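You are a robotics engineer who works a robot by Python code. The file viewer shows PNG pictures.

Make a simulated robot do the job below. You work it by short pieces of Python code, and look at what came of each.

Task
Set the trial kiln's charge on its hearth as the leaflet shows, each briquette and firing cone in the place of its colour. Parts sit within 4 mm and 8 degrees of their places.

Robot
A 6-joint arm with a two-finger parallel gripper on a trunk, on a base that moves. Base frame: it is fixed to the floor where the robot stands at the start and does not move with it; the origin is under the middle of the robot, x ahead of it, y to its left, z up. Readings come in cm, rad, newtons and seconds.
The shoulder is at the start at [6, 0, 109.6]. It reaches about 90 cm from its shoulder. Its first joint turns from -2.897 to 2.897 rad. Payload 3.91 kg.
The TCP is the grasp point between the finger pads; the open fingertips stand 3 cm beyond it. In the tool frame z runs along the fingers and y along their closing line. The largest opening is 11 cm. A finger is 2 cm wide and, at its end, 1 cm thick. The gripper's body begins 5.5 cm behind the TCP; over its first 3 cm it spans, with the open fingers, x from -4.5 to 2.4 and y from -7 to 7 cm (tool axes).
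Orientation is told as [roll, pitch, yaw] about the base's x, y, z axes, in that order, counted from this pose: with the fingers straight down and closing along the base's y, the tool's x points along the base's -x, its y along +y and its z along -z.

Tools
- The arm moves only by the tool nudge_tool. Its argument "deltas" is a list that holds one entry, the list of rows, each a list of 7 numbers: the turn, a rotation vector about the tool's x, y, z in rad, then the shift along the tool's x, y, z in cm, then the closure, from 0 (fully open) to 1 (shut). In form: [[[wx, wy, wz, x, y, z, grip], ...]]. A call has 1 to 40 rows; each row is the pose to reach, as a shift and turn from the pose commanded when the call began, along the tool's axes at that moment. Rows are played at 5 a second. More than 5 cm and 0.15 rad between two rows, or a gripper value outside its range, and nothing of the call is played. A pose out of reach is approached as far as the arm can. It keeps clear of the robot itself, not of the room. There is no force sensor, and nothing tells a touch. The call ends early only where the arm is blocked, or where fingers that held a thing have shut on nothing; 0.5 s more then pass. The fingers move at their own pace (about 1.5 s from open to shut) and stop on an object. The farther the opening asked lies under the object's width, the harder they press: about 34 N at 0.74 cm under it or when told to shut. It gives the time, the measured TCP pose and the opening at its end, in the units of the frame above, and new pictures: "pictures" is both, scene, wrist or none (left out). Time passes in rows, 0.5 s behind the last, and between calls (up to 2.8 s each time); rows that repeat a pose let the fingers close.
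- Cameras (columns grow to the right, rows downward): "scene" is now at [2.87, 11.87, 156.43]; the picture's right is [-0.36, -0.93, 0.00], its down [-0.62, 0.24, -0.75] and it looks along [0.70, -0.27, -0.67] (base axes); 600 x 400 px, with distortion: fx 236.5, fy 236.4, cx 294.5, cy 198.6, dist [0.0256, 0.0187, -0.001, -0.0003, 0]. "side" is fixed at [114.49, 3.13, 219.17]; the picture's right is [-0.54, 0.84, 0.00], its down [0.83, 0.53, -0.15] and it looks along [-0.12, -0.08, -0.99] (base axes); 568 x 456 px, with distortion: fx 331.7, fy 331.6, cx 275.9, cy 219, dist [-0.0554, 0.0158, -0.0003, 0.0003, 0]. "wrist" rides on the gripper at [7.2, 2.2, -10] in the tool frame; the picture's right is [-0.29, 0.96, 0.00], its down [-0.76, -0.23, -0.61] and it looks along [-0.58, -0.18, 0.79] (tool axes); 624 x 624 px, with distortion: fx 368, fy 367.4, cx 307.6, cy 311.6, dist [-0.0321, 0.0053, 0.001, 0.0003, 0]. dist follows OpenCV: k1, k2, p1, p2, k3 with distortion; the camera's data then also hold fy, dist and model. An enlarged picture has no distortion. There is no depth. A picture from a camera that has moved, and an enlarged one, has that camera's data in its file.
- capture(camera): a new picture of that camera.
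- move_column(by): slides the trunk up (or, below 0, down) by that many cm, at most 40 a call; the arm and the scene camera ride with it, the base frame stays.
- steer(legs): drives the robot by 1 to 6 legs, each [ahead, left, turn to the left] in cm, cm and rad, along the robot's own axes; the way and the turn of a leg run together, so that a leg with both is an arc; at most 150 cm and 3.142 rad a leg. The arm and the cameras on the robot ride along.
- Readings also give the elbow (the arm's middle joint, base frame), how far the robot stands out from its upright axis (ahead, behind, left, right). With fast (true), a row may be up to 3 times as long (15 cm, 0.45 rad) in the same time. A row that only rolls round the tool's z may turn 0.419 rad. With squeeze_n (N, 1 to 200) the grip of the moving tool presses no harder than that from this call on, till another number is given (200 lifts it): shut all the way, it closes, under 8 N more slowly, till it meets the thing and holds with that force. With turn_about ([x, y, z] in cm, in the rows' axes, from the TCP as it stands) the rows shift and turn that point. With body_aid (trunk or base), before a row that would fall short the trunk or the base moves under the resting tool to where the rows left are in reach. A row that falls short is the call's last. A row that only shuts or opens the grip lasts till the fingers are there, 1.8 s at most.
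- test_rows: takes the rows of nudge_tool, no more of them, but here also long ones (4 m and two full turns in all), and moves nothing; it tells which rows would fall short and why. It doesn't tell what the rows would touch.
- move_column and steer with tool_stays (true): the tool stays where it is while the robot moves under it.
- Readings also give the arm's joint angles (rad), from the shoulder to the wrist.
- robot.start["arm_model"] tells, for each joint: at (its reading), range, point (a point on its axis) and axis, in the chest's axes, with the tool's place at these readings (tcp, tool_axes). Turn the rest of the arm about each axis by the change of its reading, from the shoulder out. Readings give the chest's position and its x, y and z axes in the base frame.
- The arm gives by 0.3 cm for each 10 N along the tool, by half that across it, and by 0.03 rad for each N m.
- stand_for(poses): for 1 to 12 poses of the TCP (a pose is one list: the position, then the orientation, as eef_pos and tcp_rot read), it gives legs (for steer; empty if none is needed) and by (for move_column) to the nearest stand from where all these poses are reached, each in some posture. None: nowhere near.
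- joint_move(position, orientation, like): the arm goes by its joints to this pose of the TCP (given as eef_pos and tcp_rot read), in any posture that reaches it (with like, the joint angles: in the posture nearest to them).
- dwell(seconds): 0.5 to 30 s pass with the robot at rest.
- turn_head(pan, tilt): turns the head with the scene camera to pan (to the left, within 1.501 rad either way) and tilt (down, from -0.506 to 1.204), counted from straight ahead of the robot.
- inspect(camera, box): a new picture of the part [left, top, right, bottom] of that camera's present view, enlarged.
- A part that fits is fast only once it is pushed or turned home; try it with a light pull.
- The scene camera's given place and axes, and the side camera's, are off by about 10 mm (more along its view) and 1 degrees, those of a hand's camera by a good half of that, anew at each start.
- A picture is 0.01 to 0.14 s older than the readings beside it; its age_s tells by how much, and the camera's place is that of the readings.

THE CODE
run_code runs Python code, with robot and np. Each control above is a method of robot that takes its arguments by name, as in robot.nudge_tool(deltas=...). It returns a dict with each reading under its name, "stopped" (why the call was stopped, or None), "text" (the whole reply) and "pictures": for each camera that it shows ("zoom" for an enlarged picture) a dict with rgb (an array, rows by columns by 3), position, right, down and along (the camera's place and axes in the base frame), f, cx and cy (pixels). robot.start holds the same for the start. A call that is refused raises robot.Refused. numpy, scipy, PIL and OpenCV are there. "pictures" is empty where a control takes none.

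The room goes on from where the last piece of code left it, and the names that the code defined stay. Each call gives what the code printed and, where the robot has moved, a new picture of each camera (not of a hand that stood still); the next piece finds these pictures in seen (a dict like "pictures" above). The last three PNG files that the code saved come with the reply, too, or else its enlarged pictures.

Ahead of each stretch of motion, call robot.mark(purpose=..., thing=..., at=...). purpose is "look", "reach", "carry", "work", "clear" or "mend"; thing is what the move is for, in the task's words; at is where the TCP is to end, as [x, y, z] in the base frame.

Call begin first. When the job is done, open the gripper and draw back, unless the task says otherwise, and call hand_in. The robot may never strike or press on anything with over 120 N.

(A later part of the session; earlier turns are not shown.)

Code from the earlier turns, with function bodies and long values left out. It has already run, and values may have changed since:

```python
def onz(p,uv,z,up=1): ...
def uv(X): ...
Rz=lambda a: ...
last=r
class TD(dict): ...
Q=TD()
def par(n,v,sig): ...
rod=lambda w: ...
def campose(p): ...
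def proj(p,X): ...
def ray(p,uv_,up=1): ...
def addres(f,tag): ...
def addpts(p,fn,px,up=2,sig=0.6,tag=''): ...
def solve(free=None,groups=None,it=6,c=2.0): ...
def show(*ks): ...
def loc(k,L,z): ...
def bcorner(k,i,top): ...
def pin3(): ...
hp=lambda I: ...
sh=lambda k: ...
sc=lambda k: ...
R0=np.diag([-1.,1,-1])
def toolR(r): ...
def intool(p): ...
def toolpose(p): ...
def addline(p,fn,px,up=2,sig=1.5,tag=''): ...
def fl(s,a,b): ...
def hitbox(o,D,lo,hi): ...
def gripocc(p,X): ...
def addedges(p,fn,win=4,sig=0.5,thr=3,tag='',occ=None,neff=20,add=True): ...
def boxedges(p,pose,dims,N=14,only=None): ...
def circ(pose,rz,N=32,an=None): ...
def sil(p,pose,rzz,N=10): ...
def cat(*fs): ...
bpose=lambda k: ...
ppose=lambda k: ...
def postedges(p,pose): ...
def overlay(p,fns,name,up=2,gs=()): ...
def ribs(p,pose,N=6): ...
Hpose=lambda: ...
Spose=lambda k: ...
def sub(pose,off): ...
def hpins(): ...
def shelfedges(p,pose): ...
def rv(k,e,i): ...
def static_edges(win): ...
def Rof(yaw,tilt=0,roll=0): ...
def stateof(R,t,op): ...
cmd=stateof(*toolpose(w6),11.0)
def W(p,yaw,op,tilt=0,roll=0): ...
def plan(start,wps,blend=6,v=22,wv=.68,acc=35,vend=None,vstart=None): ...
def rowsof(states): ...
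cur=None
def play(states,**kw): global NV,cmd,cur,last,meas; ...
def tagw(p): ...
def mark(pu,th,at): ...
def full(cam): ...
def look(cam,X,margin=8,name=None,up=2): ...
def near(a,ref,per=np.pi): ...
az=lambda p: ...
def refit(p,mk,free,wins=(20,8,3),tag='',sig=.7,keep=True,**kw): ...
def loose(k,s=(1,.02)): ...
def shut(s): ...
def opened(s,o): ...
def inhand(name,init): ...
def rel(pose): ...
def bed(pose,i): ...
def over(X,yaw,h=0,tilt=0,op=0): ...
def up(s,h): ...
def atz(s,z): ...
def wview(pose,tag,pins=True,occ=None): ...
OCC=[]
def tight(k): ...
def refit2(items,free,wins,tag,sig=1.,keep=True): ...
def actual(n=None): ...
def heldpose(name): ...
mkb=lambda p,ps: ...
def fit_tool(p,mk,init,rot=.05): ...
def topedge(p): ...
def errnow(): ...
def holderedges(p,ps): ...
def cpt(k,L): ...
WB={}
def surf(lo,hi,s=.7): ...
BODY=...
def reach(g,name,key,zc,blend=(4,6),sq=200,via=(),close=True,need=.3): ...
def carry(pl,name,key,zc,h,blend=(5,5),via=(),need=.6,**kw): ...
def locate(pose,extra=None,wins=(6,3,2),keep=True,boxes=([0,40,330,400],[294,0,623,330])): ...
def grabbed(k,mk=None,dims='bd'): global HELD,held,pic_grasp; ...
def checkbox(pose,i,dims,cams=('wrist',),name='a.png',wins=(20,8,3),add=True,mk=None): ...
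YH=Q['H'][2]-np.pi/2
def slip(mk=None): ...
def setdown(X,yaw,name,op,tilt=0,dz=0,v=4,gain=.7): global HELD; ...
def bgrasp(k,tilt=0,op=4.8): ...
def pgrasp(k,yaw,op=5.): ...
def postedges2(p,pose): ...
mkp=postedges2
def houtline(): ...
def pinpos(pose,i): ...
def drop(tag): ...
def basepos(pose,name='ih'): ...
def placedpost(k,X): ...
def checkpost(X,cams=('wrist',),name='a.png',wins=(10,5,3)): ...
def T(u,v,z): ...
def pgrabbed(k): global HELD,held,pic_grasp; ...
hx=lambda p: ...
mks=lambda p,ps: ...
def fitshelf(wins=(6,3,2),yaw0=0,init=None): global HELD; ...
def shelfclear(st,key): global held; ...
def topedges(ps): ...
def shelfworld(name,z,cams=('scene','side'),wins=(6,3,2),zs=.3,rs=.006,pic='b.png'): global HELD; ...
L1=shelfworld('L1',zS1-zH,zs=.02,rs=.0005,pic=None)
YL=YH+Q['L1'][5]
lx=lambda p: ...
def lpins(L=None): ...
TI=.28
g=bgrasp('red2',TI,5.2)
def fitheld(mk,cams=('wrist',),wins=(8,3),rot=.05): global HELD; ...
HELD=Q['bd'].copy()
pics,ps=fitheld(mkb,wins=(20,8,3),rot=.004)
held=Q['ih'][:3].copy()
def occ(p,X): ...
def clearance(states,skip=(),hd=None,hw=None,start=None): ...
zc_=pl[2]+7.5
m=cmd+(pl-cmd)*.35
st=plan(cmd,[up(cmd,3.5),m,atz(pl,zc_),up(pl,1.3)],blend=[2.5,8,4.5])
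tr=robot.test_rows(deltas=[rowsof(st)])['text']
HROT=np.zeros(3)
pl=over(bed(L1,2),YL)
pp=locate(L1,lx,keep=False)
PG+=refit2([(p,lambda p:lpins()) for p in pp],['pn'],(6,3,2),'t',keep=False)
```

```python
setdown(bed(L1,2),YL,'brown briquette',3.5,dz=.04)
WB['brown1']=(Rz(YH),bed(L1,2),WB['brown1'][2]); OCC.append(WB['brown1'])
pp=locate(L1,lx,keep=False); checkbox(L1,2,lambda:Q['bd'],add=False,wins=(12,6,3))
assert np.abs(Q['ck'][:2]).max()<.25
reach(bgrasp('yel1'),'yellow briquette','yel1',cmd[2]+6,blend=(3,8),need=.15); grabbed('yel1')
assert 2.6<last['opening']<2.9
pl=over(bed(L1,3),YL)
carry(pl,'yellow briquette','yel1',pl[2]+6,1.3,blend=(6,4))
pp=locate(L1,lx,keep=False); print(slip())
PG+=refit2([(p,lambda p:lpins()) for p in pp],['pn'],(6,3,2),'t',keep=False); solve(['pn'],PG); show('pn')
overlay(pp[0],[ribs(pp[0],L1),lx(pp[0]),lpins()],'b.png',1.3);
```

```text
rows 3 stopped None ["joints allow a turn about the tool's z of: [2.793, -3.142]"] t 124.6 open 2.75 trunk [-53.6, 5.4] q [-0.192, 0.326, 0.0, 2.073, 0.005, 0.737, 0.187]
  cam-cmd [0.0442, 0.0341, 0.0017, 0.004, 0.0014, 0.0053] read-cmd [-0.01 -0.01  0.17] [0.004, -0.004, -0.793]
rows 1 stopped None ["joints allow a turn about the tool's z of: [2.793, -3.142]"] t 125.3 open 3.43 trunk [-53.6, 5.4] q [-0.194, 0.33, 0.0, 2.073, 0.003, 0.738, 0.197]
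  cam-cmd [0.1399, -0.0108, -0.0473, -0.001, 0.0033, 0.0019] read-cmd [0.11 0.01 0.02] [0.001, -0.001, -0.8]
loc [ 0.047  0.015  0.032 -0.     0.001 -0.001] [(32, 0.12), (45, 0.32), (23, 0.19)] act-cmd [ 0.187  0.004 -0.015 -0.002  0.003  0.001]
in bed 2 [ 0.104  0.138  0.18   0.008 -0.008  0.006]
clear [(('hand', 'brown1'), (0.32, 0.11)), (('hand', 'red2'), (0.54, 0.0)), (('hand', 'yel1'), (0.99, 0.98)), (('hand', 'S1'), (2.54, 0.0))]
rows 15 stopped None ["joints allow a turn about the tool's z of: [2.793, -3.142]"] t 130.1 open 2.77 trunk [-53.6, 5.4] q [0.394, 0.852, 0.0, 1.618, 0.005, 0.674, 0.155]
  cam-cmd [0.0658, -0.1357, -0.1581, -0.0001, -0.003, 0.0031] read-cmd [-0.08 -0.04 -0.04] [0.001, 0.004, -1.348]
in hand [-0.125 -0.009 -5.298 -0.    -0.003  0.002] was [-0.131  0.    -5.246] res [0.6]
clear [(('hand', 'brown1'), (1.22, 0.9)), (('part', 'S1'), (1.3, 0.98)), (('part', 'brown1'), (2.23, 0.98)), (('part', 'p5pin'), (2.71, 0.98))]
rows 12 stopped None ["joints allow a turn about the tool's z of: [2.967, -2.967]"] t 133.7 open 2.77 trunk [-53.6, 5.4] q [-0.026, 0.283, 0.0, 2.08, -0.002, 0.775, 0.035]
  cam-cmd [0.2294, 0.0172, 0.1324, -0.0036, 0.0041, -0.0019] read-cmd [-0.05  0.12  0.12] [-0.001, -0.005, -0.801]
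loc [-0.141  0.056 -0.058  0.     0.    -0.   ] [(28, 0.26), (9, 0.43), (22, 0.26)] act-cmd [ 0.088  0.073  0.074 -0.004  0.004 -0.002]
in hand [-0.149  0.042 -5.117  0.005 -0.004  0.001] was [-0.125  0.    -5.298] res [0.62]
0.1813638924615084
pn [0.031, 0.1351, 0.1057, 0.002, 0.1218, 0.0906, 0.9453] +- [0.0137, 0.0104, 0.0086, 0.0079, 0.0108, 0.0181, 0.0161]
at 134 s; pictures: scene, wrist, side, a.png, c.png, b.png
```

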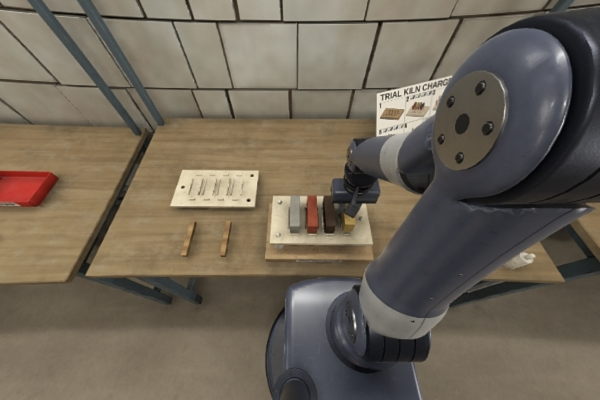

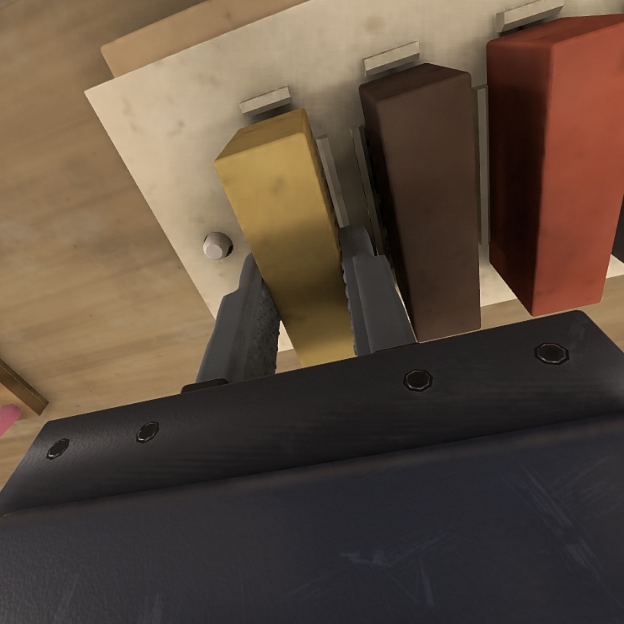

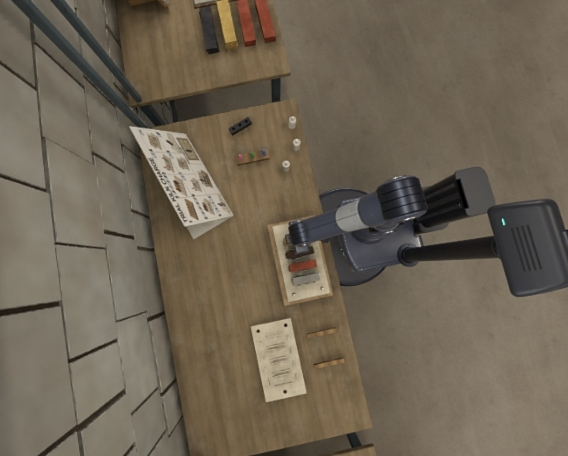

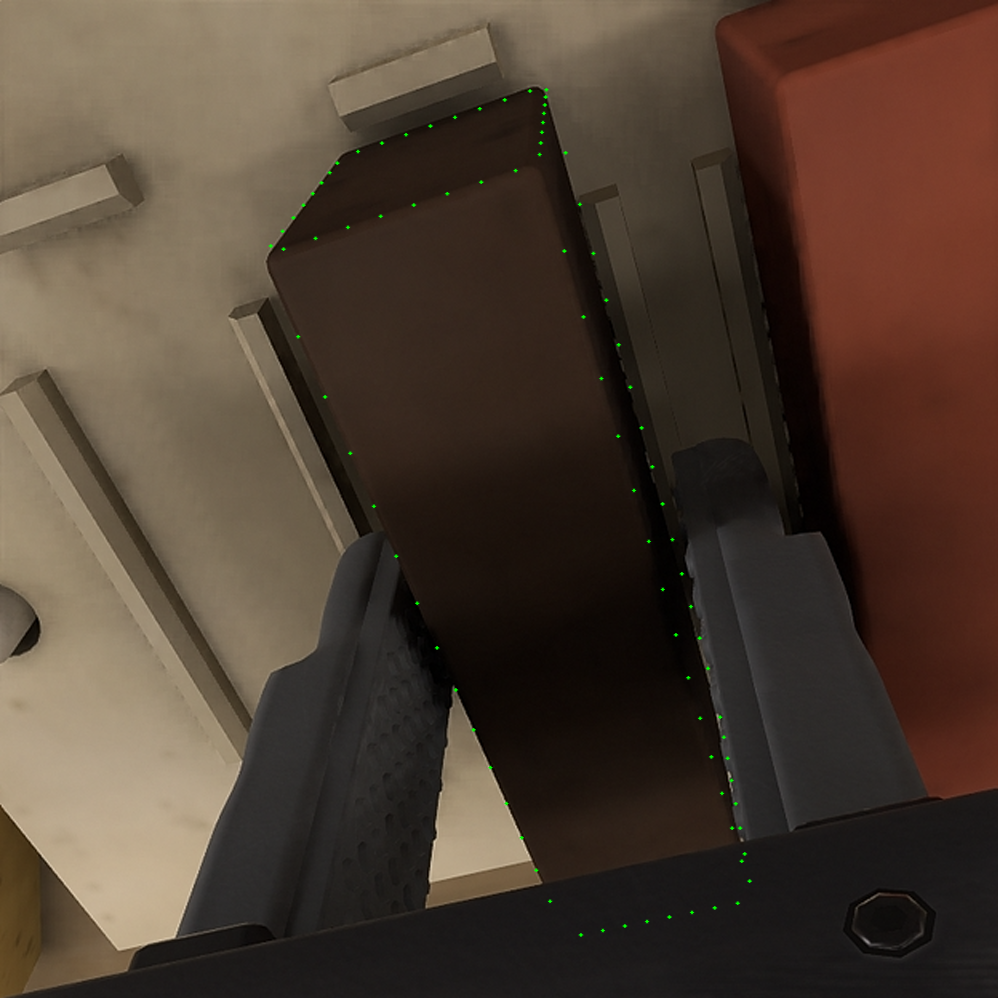

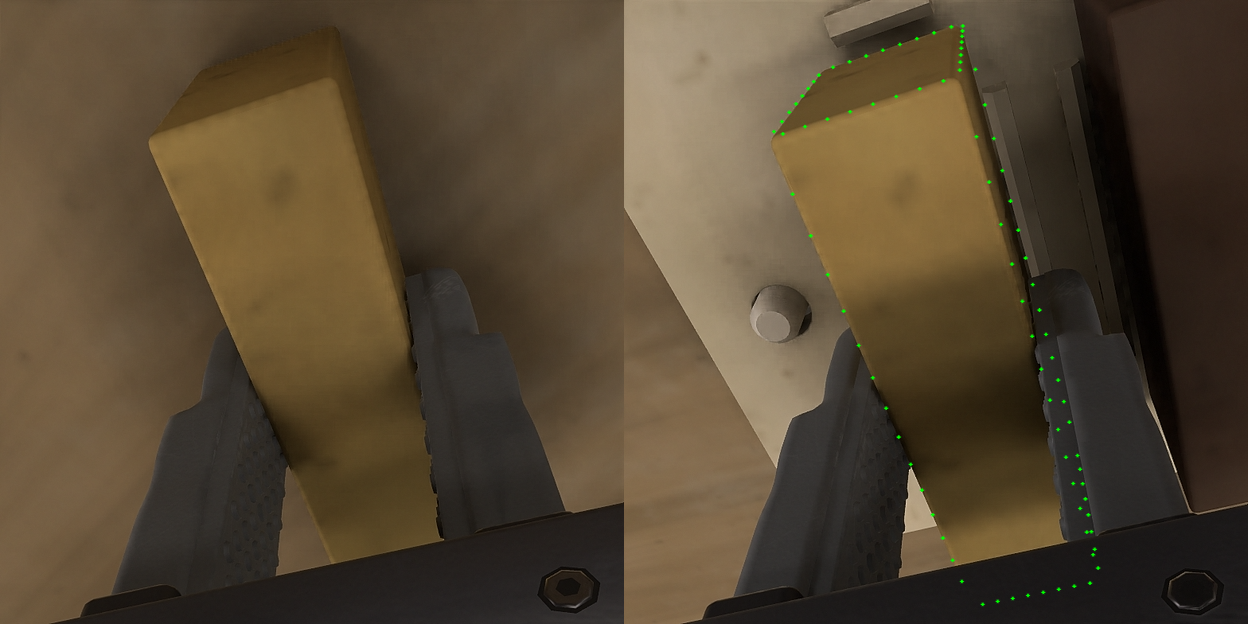

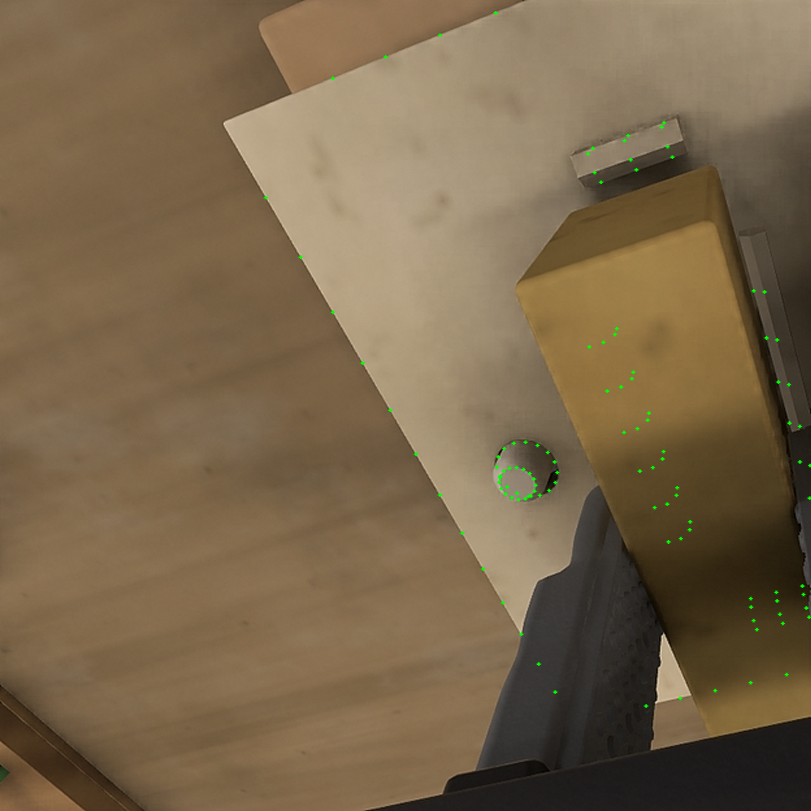

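```python
setdown(bed(L1,3),YL,'yellow briquette',3.5,dz=.04)
WB['yel1']=(Rz(YH),bed(L1,3),WB['yel1'][2]); OCC.append(WB['yel1'])
pp=locate(L1,lx,keep=False); checkbox(L1,3,lambda:Q['bd'],add=False,wins=(12,6,3))
assert np.abs(Q['ck'][:2]).max()<.25
def pin2(i):
    R,t=L1(); X=t+R@(pin3()[i]+np.r_[Q['pn'][2*i:2*i+2],0]); X[:2]=.7*X[:2]+.3*pinpos(Hpose,i)[:2]; return X
reach(pgrasp('p3',YH-.5),'post','p3',cmd[2]+6,blend=(3,9),need=.15); pgrabbed('p3')
pl=over(pin2(2),YL)
carry(pl,'post','p3',pl[2]+7.5,1.8,blend=(10,4))
pp=locate(L1,lx,keep=False); print(slip(mkp)); print('post base',(heldpose('ih')()[1]-pin2(2))@L1()[0])
overlay(pp[1],[ribs(pp[1],L1),lx(pp[1]),lpins()],'b.png',1.3);
```

```text
rows 3 stopped None ["joints allow a turn about the tool's z of: [2.967, -2.967]"] t 134.5 open 2.77 trunk [-53.6, 5.4] q [-0.021, 0.321, 0.0, 2.091, 0.0, 0.73, 0.026]
  cam-cmd [0.0754, 0.01, 0.1403, -0.0041, 0.0034, -0.0023] read-cmd [ 0.   -0.11  0.22] [0.0, -0.001, -0.803]
rows 1 stopped None ["joints allow a turn about the tool's z of: [2.967, -2.967]"] t 135.1 open 3.48 trunk [-53.6, 5.4] q [-0.016, 0.323, 0.0, 2.089, 0.002, 0.731, 0.014]
  cam-cmd [-0.0742, -0.1429, 0.0593, 0.0013, -0.0004, -0.0008] read-cmd [-0.11 -0.03  0.14] [-0.001, 0.003, -0.794]
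loc [ 0.072  0.068  0.016  0.    -0.     0.   ] [(23, 0.29), (10, 0.22), (20, 0.19)] act-cmd [-0.002 -0.075  0.075  0.001 -0.    -0.001]
in bed 3 [ 0.037 -0.017  0.216  0.009 -0.006 -0.002]
clear [(('hand', 'yel1'), (0.27, 0.0)), (('hand', 'brown1'), (0.47, 0.0)), (('hand', 'p3'), (0.76, 0.83)), (('hand', 'p3pin'), (1.81, 0.78))]
rows 16 stopped None ["joints allow a turn about the tool's z of: [3.316, -2.618]"] t 139.7 open 2.93 trunk [-53.6, 5.4] q [0.873, 0.778, 0.0, 1.752, 0.002, 0.616, -0.372]
  cam-cmd [0.0759, 0.0992, -0.0829, -0.0007, -0.0056, 0.003] read-cmd [-0.08  0.13  0.14] [0.002, 0.004, -1.296]
in hand [-0.037 -0.027 -5.969 -0.001 -0.    -0.   ] was [ 0.014  0.    -5.916] res [0.26]
in hand [-0.011 -0.038 -5.983 -0.002 -0.003 -0.   ] was [-0.037 -0.027 -5.969] res [0.28]
clear [(('part', 'p6pin'), (0.85, 0.99)), (('hand', 'gray1'), (0.99, 0.99)), (('part', 'gray1'), (1.48, 0.86)), (('part', 'S1'), (1.8, 0.99))]
rows 20 stopped None ["joints allow a turn about the tool's z of: [2.443, -3.491]"] t 144.7 open 2.93 trunk [-53.6, 5.4] q [-0.543, 0.494, 0.0, 1.723, -0.003, 0.922, 0.546]
  cam-cmd [-0.1634, 0.203, -0.0512, -0.0014, 0.0025, -0.0033] read-cmd [-0.16  0.14  0.03] [-0.003, -0.001, -0.799]
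loc [ 0.146 -0.106 -0.023 -0.    -0.     0.001] [(22, 0.08), (8, 0.12), (16, 0.2)] act-cmd [-0.017  0.097 -0.074 -0.001  0.003 -0.003]
in hand [-0.006 -0.033 -5.976 -0.001 -0.003  0.   ] was [-0.011 -0.038 -5.983] res [0.3]
0.006917487803915989
post base [0.04  0.058 1.733]
at 145 s; pictures: scene, wrist, side, a.png, c.png, b.png
```

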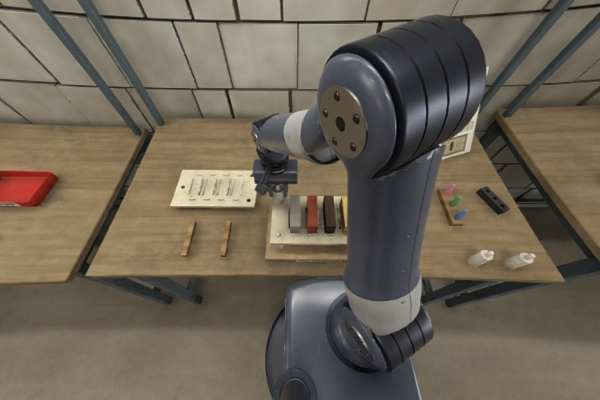

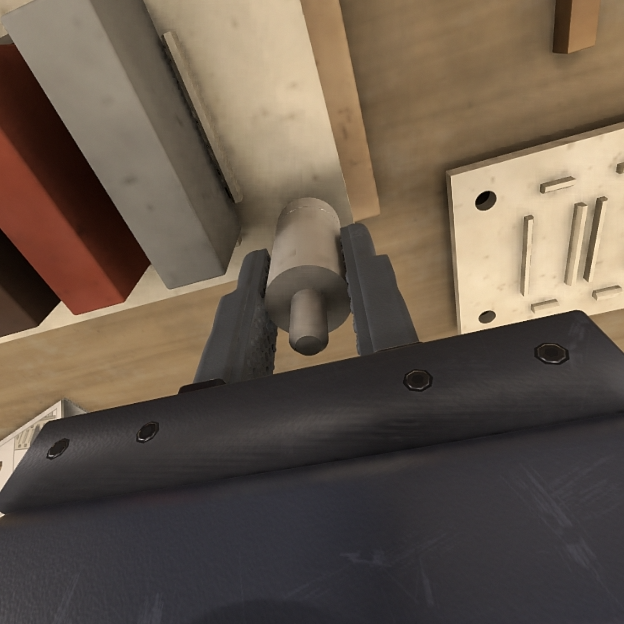

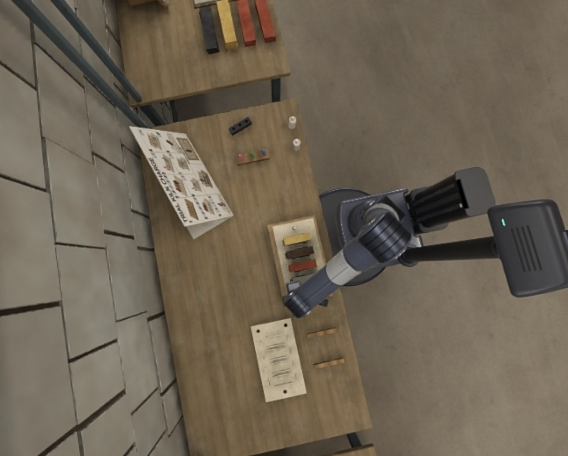

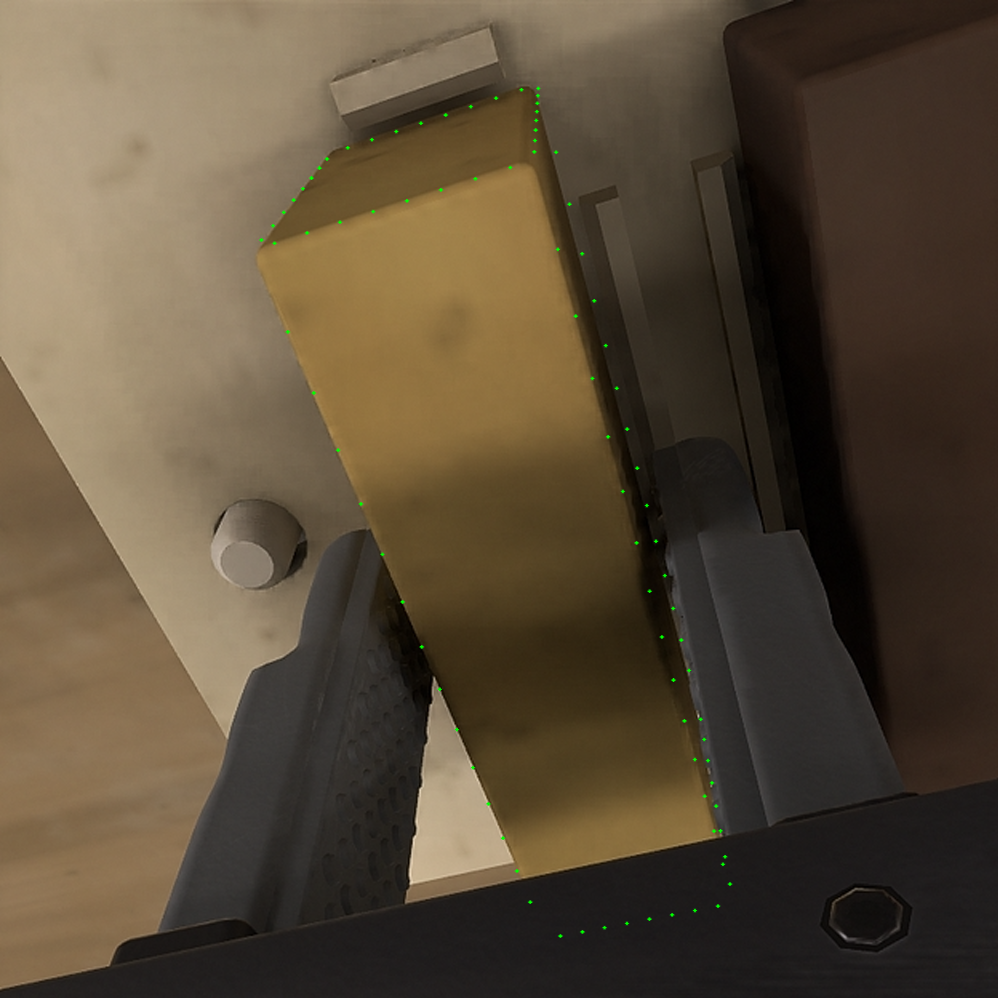

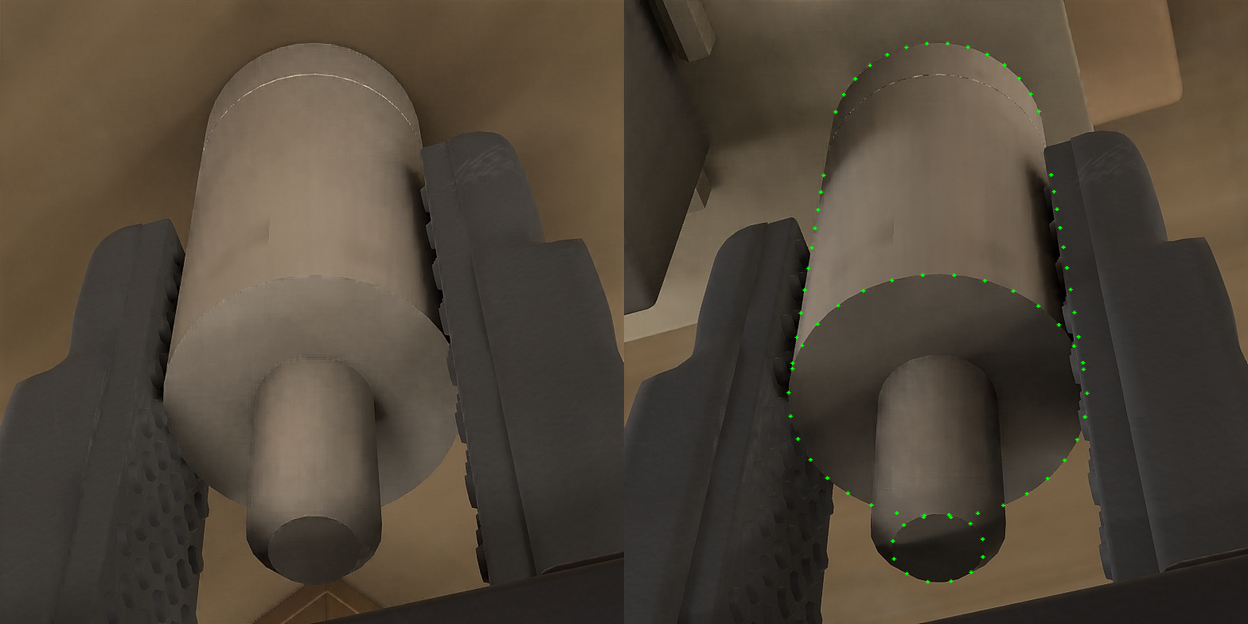

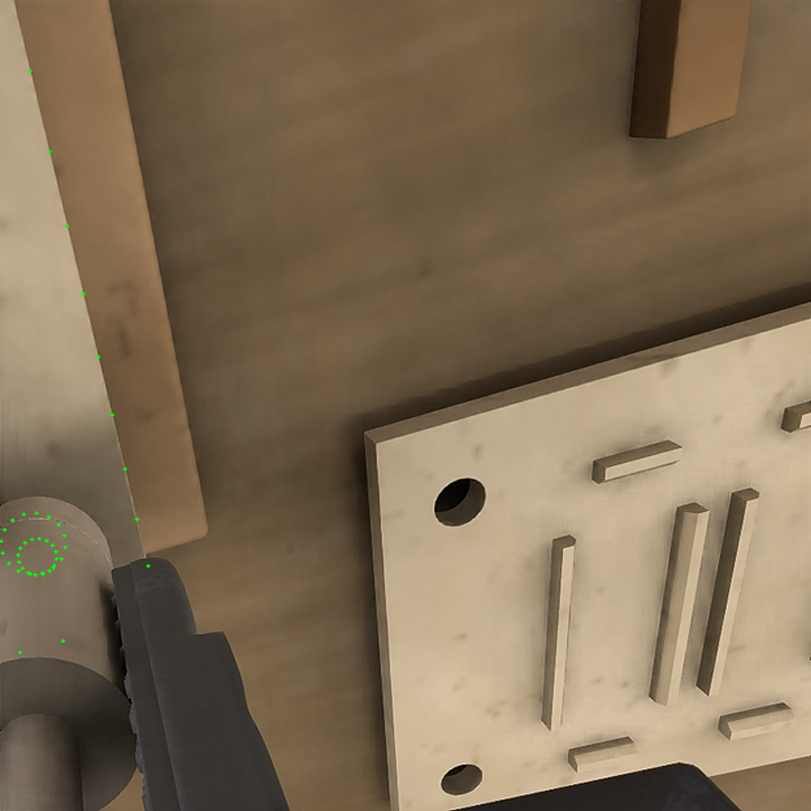

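```python
setdown(pin2(2),YL,'post',3.8,dz=-.1,v=3)
placedpost('p3',pin2(2)); pp=locate(L1,lx,keep=False); checkpost(pin2(2))
assert np.abs(Q['ck'][:3]).max()<.22
reach(pgrasp('p2',YH-.7),'post','p2',cmd[2]+8,blend=(3,11),need=.15); pgrabbed('p2')
pl=over(pin2(1),YL); zc_=pl[2]+7.5
carry(pl,'post','p2',zc_,1.8,blend=(12,8,4),via=[W(T(-9,-3.5,zc_),YH-.2,0)])
pp=locate(L1,lx,keep=False); print(slip(mkp)); print('post base',(heldpose('ih')()[1]-pin2(1))@L1()[0])
overlay(pp[0],[ribs(pp[0],L1),lx(pp[0]),lpins()],'b.png',1.3);
```

```text
rows 4 stopped None ["joints allow a turn about the tool's z of: [2.443, -3.491]"] t 145.8 open 2.93 trunk [-53.6, 5.4] q [-0.539, 0.532, 0.0, 1.731, 0.0, 0.88, 0.543]
  cam-cmd [0.0808, -0.0214, -0.0556, -0.0014, -0.0, -0.0033] read-cmd [-0.06  0.06  0.1 ] [-0.003, 0.0, -0.799]
rows 1 stopped None ["joints allow a turn about the tool's z of: [2.443, -3.491]"] t 146.4 open 3.83 trunk [-53.6, 5.4] q [-0.538, 0.534, 0.0, 1.73, 0.0, 0.88, 0.541]
  cam-cmd [0.13, 0.0008, 0.046, 0.0, -0.0013, -0.0035] read-cmd [ 0.03  0.11 -0.  ] [-0.002, 0.002, -0.797]
loc [-0.038 -0.024 -0.044 -0.    -0.     0.   ] [(9, 0.07), (8, 0.1), (16, 0.19)] act-cmd [ 0.092 -0.023  0.002  0.    -0.001 -0.004]
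post [ 0.025 -0.049  0.053  0.002  0.001 -0.   ] [0.17]
clear [(('hand', 'p3'), (0.45, 0.08)), (('hand', 'gray1'), (0.51, 0.0)), (('hand', 'p2'), (1.01, 0.89)), (('hand', 'p3pin'), (1.06, 0.13))]
rows 24 stopped None ["joints allow a turn about the tool's z of: [3.316, -2.618]"] t 152.6 open 2.92 trunk [-53.6, 5.4] q [1.103, 0.831, 0.0, 1.632, -0.003, 0.679, -0.396]
  cam-cmd [0.0933, -0.163, -0.0135, -0.0037, -0.0014, -0.0014] read-cmd [0.09 0.11 0.04] [-0.001, 0.001, -1.5]
in hand [-0.08  -0.027 -6.002 -0.001  0.001  0.   ] was [-0.12   0.    -5.987] res [0.23]
in hand [-0.07  -0.033 -6.005 -0.001 -0.     0.   ] was [-0.08  -0.027 -6.002] res [0.22]
clear [(('part', 'p4pin'), (0.85, 0.99)), (('hand', 'gray1'), (0.98, 0.99)), (('part', 'gray1'), (1.44, 0.88)), (('part', 'S1'), (1.8, 0.99))]
rows 21 stopped None ["joints allow a turn about the tool's z of: [2.269, -3.665]"] t 158.0 open 2.92 trunk [-53.6, 5.4] q [-0.721, 0.305, 0.0, 1.998, 0.002, 0.841, 0.724]
  cam-cmd [-0.132, -0.0368, 0.0596, -0.0037, -0.0039, -0.0028] read-cmd [-0.05  0.07  0.03] [-0.002, 0.005, -0.8]
loc [ 0.026 -0.027  0.088 -0.001  0.     0.001] [(18, 0.11), (27, 0.35)] act-cmd [-0.106 -0.063  0.148 -0.003 -0.004 -0.003]
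in hand [-0.056 -0.033 -6.011 -0.001  0.001  0.   ] was [-0.07  -0.033 -6.005] res [0.18]
0.01338035830534455
post base [-0.14   0.037  1.942]
at 158 s; pictures: scene, wrist, side, a.png, c.png, b.png
```

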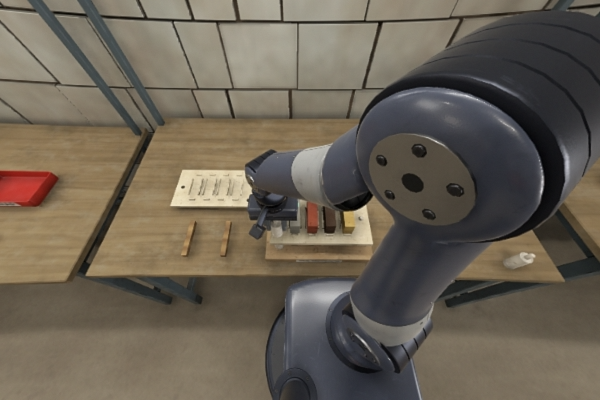

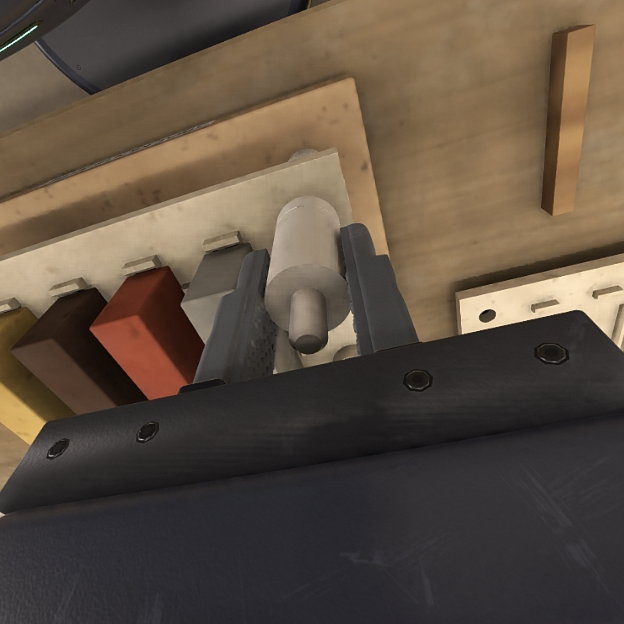

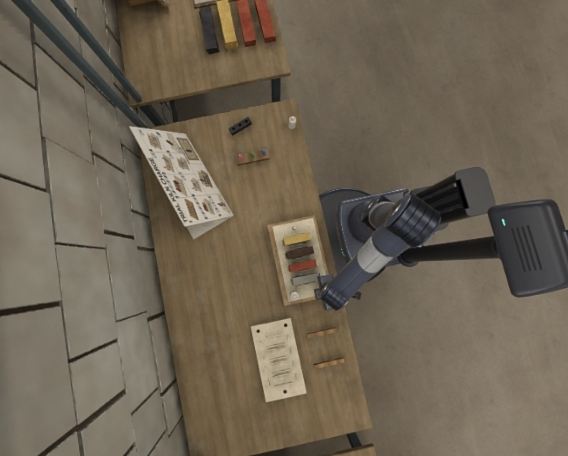

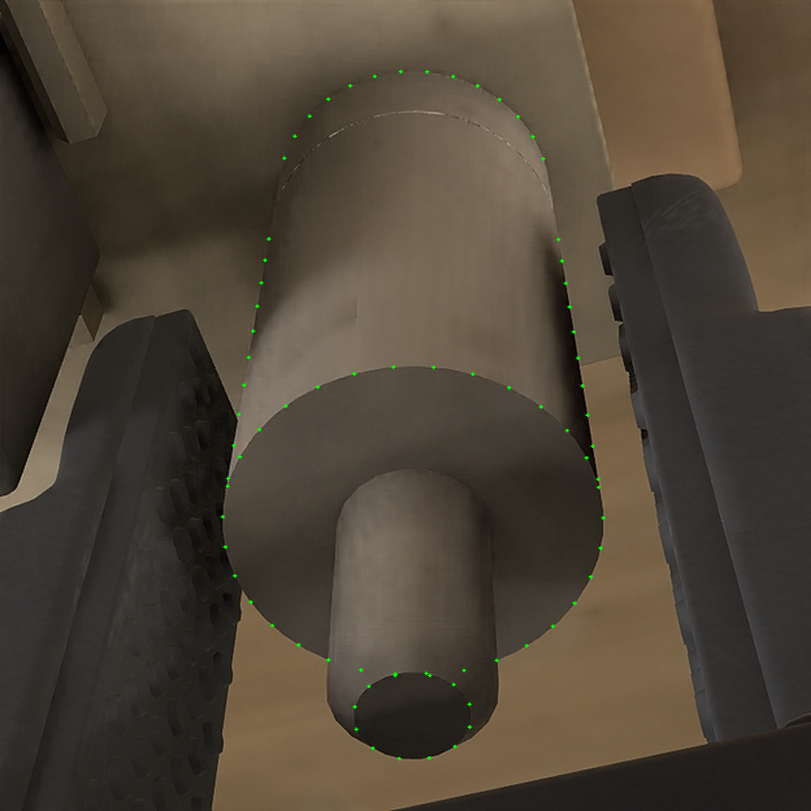

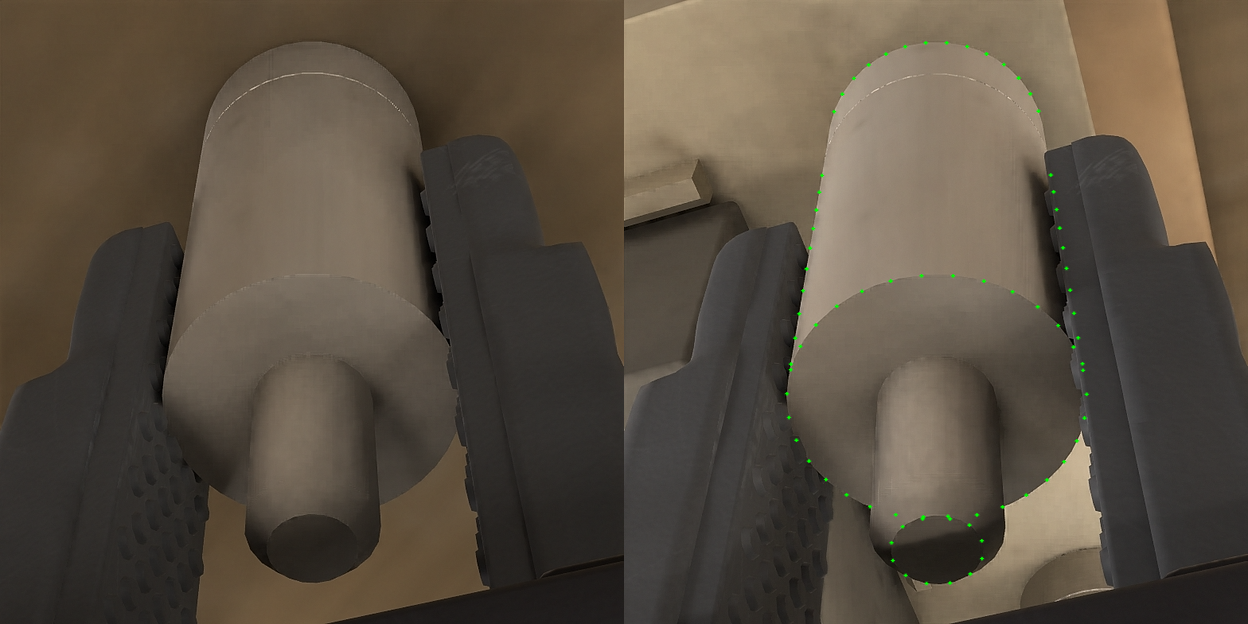

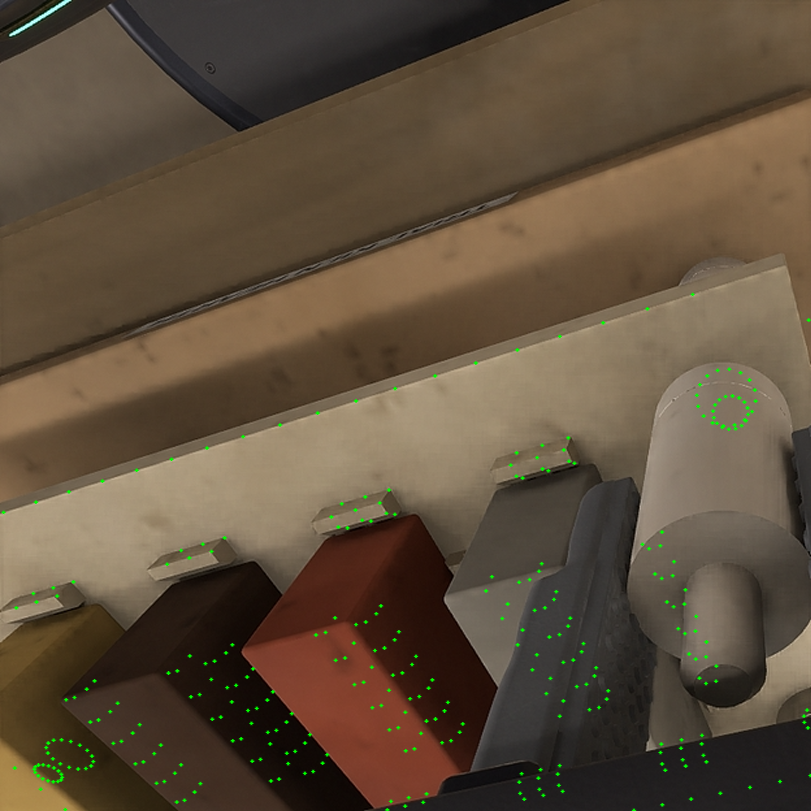

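```python
lx=lambda p:topedges(L1)
pp=locate(L1,lx,keep=False); slip(mkp); b_=(heldpose('ih')()[1]-pin2(1))@L1()[0]; print('post base',b_)
assert np.abs(b_[:2]).max()<.25
setdown(pin2(1),YL,'post',3.8,dz=-.1,v=3)
placedpost('p2',pin2(1)); pp=locate(L1,lx,keep=False); checkpost(pin2(1))
assert np.abs(Q['ck'][:3]).max()<.22
zc_=cmd[2]+8
reach(pgrasp('p1',YH-.8),'post','p1',zc_,blend=(3,8,12),via=[W(T(-9,-3.5,zc_),YH-.25,4.4)],need=.15); pgrabbed('p1')
pl=over(pin2(0),YL)
carry(pl,'post','p1',pl[2]+4.5,1.8,blend=(11,2.5))
pp=locate(L1,lx,keep=False); print(slip(mkp)); print('post base',(heldpose('ih')()[1]-pin2(0))@L1()[0])
overlay(pp[0],[ribs(pp[0],L1),lx(pp[0]),lpins()],'b.png',1.3);
```

```text
loc [ 0.153  0.106  0.11  -0.001  0.     0.001] [(20, 0.12), (7, 0.07), (27, 0.32)] act-cmd [ 0.021  0.069  0.17  -0.003 -0.004 -0.003]
in hand [-0.056 -0.033 -6.012 -0.001  0.001  0.   ] was [-0.07  -0.033 -6.005] res [0.21]
post base [0.044 0.043 1.963]
rows 4 stopped None ["joints allow a turn about the tool's z of: [2.269, -3.665]"] t 159.1 open 2.92 trunk [-53.6, 5.4] q [-0.717, 0.349, 0.0, 2.019, 0.003, 0.771, 0.719]
  cam-cmd [0.0133, -0.0691, 0.3377, -0.0023, -0.001, 0.0021] read-cmd [-0.08  0.04  0.44] [0.005, 0.0, -0.801]
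rows 1 stopped None ["joints allow a turn about the tool's z of: [2.269, -3.665]"] t 159.7 open 3.82 trunk [-53.6, 5.4] q [-0.717, 0.358, 0.0, 2.021, 0.003, 0.763, 0.719]
  cam-cmd [0.0254, -0.0827, 0.0269, -0.0045, -0.0022, -0.0015] read-cmd [-0.09 -0.07  0.05] [0.003, 0.002, -0.801]
loc [ 0.039  0.068  0.066 -0.     0.     0.001] [(18, 0.1), (6, 0.12), (17, 0.21)] act-cmd [ 0.064 -0.015  0.093 -0.004 -0.002 -0.002]
post [ 0.018 -0.064  0.207 -0.     0.002 -0.   ] [0.17]
clear [(('hand', 'p2'), (0.43, 0.08)), (('hand', 'gray1'), (0.5, 0.0)), (('hand', 'p2pin'), (1.07, 0.12)), (('hand', 'p1'), (1.07, 0.9))]
rows 25 stopped None ["joints allow a turn about the tool's z of: [3.316, -2.618]"] t 165.8 open 2.89 trunk [-53.6, 5.4] q [1.201, 0.988, 0.0, 1.276, -0.003, 0.876, -0.396]
  cam-cmd [-0.0416, -0.0787, -0.1221, -0.0, -0.0014, -0.0021] read-cmd [-0.15  0.11  0.  ] [-0.003, 0.002, -1.598]
in hand [ 0.033 -0.02  -5.944  0.001 -0.001  0.   ] was [-0.076  0.    -5.878] res [0.27]
in hand [ 0.038 -0.017 -5.939  0.002 -0.002 -0.   ] was [ 0.033 -0.02  -5.944] res [0.17]
clear [(('hand', 'yel1'), (0.82, 0.99)), (('part', 'p5pin'), (0.85, 0.99)), (('part', 'yel1'), (1.78, 0.99)), (('part', 'S1'), (1.8, 0.99))]
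rows 17 stopped None ["joints allow a turn about the tool's z of: [3.142, -2.793]"] t 169.4 open 2.89 trunk [-53.6, 5.4] q [0.138, 0.257, 0.0, 2.061, 0.005, 0.827, -0.138]
  cam-cmd [0.195, 0.0506, 0.1037, -0.0019, -0.0034, 0.0047] read-cmd [0.15 0.1  0.2 ] [0.003, 0.003, -0.798]
loc [-0.02  -0.074 -0.038  0.     0.     0.001] [(13, 0.68), (28, 0.16)] act-cmd [ 0.175 -0.023  0.065 -0.001 -0.004  0.005]
in hand [-0.01   0.005 -5.88   0.002  0.    -0.   ] was [ 0.038 -0.017 -5.939] res [0.39]
0.058638379923404926
post base [ 0.158 -0.068  1.924]
at 169 s; pictures: scene, wrist, side, a.png, c.png, b.png
```

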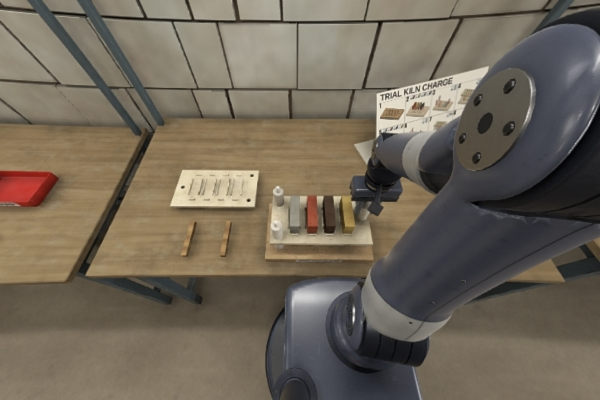

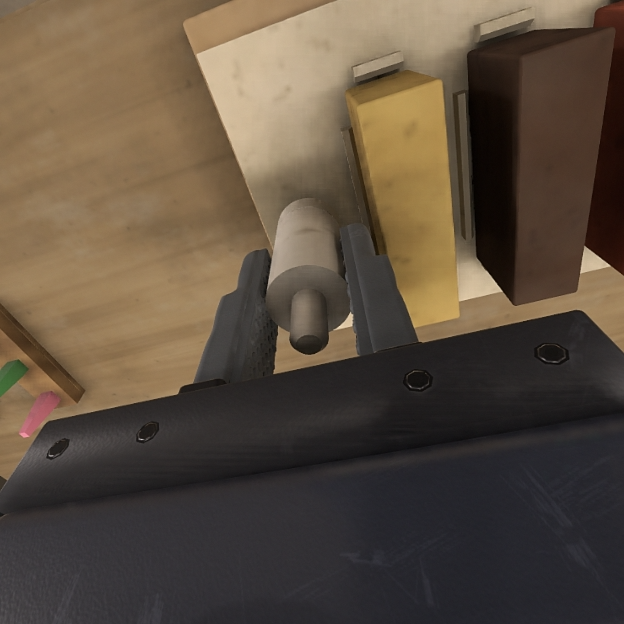

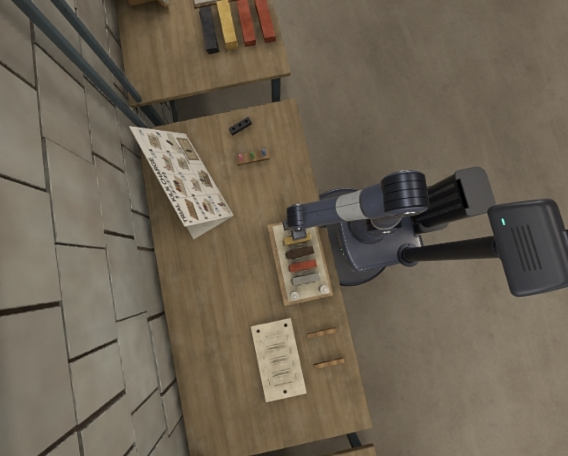

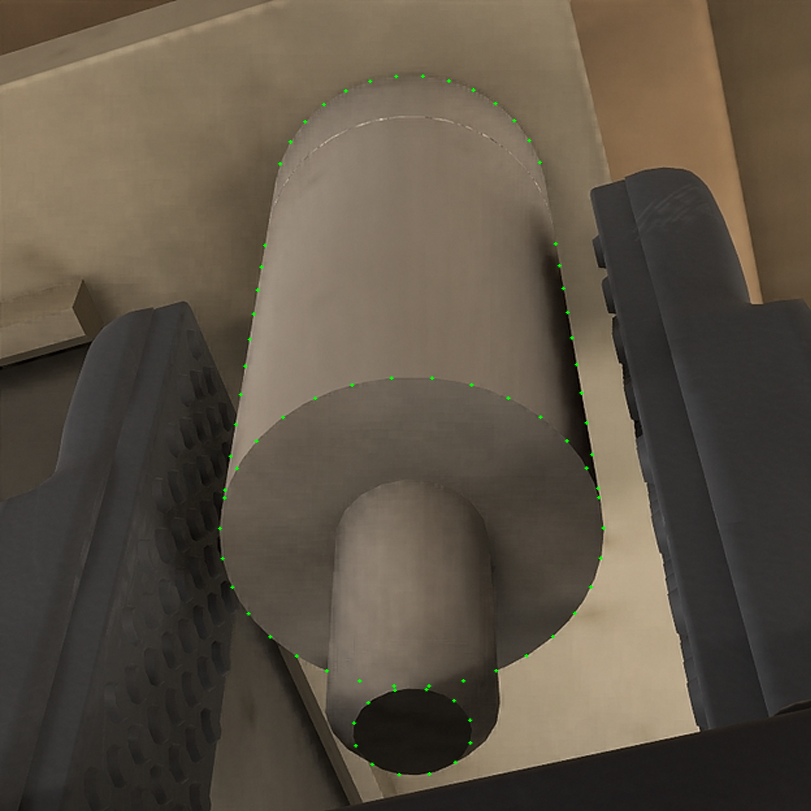

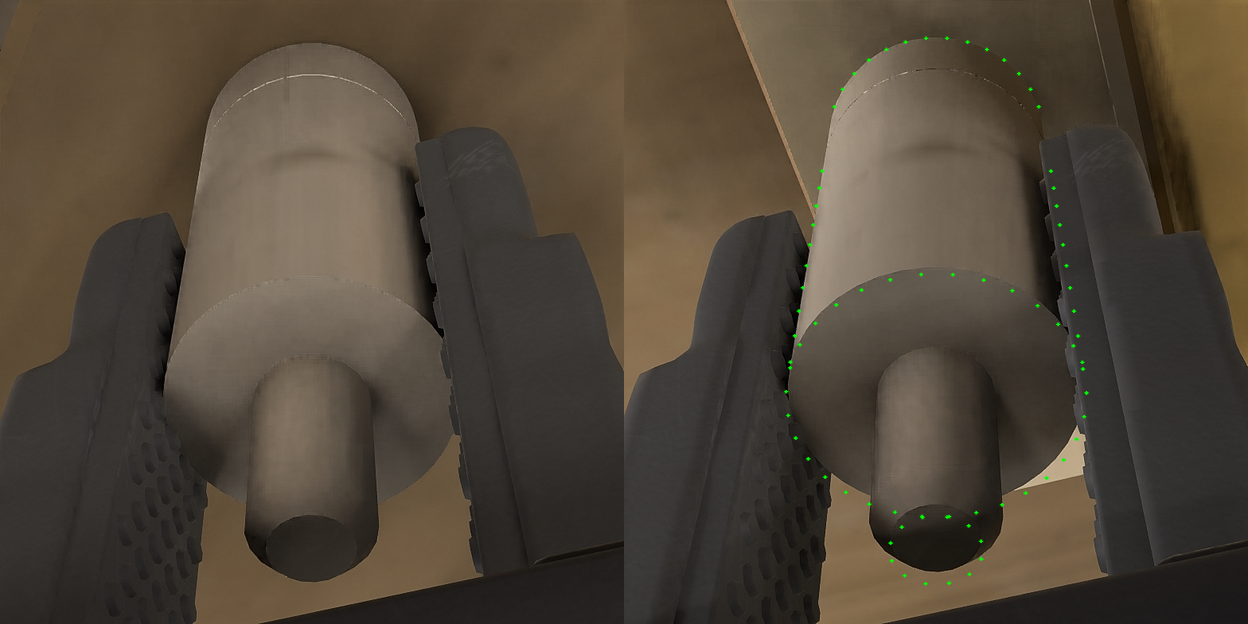

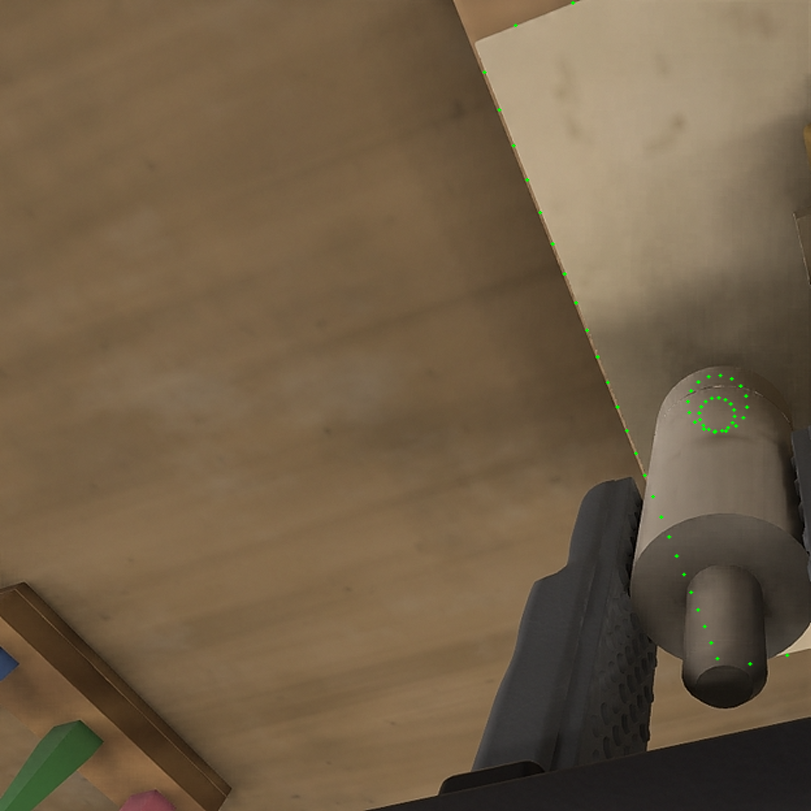

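```python
held=held+[0,0,-.15]
pics,ps=fitheld(postedges,wins=(15,8,3),rot=.003); held=Q['ih'][:3].copy(); slip(mkp); held=Q['ih'][:3].copy()
print('post base',(heldpose('ih')()[1]-pin2(0))@L1()[0])
h_=HELD;HELD=None
checkpost(pin2(1),('scene','side'),'a.png',(4,2)); checkpost(pin2(2),('scene','side'),'b.png',(4,2))
HELD=h_
```

```text
in hand [ 0.042 -0.015 -6.084  0.001 -0.001 -0.   ] was [ 0.038 -0.017 -6.089] res [0.22]
in hand [ 0.058 -0.024 -6.094  0.001 -0.002  0.   ] was [ 0.042 -0.015 -6.084] res [0.2]
post base [ 0.131 -0.135  1.71 ]
post [ 0.033 -0.063  0.135  0.002 -0.003  0.   ] [0.18, 0.16]
post [ 0.007 -0.022  0.112  0.003  0.001 -0.   ] [0.12, 0.12]
at 169 s; pictures: c.png, a.png, b.png
```

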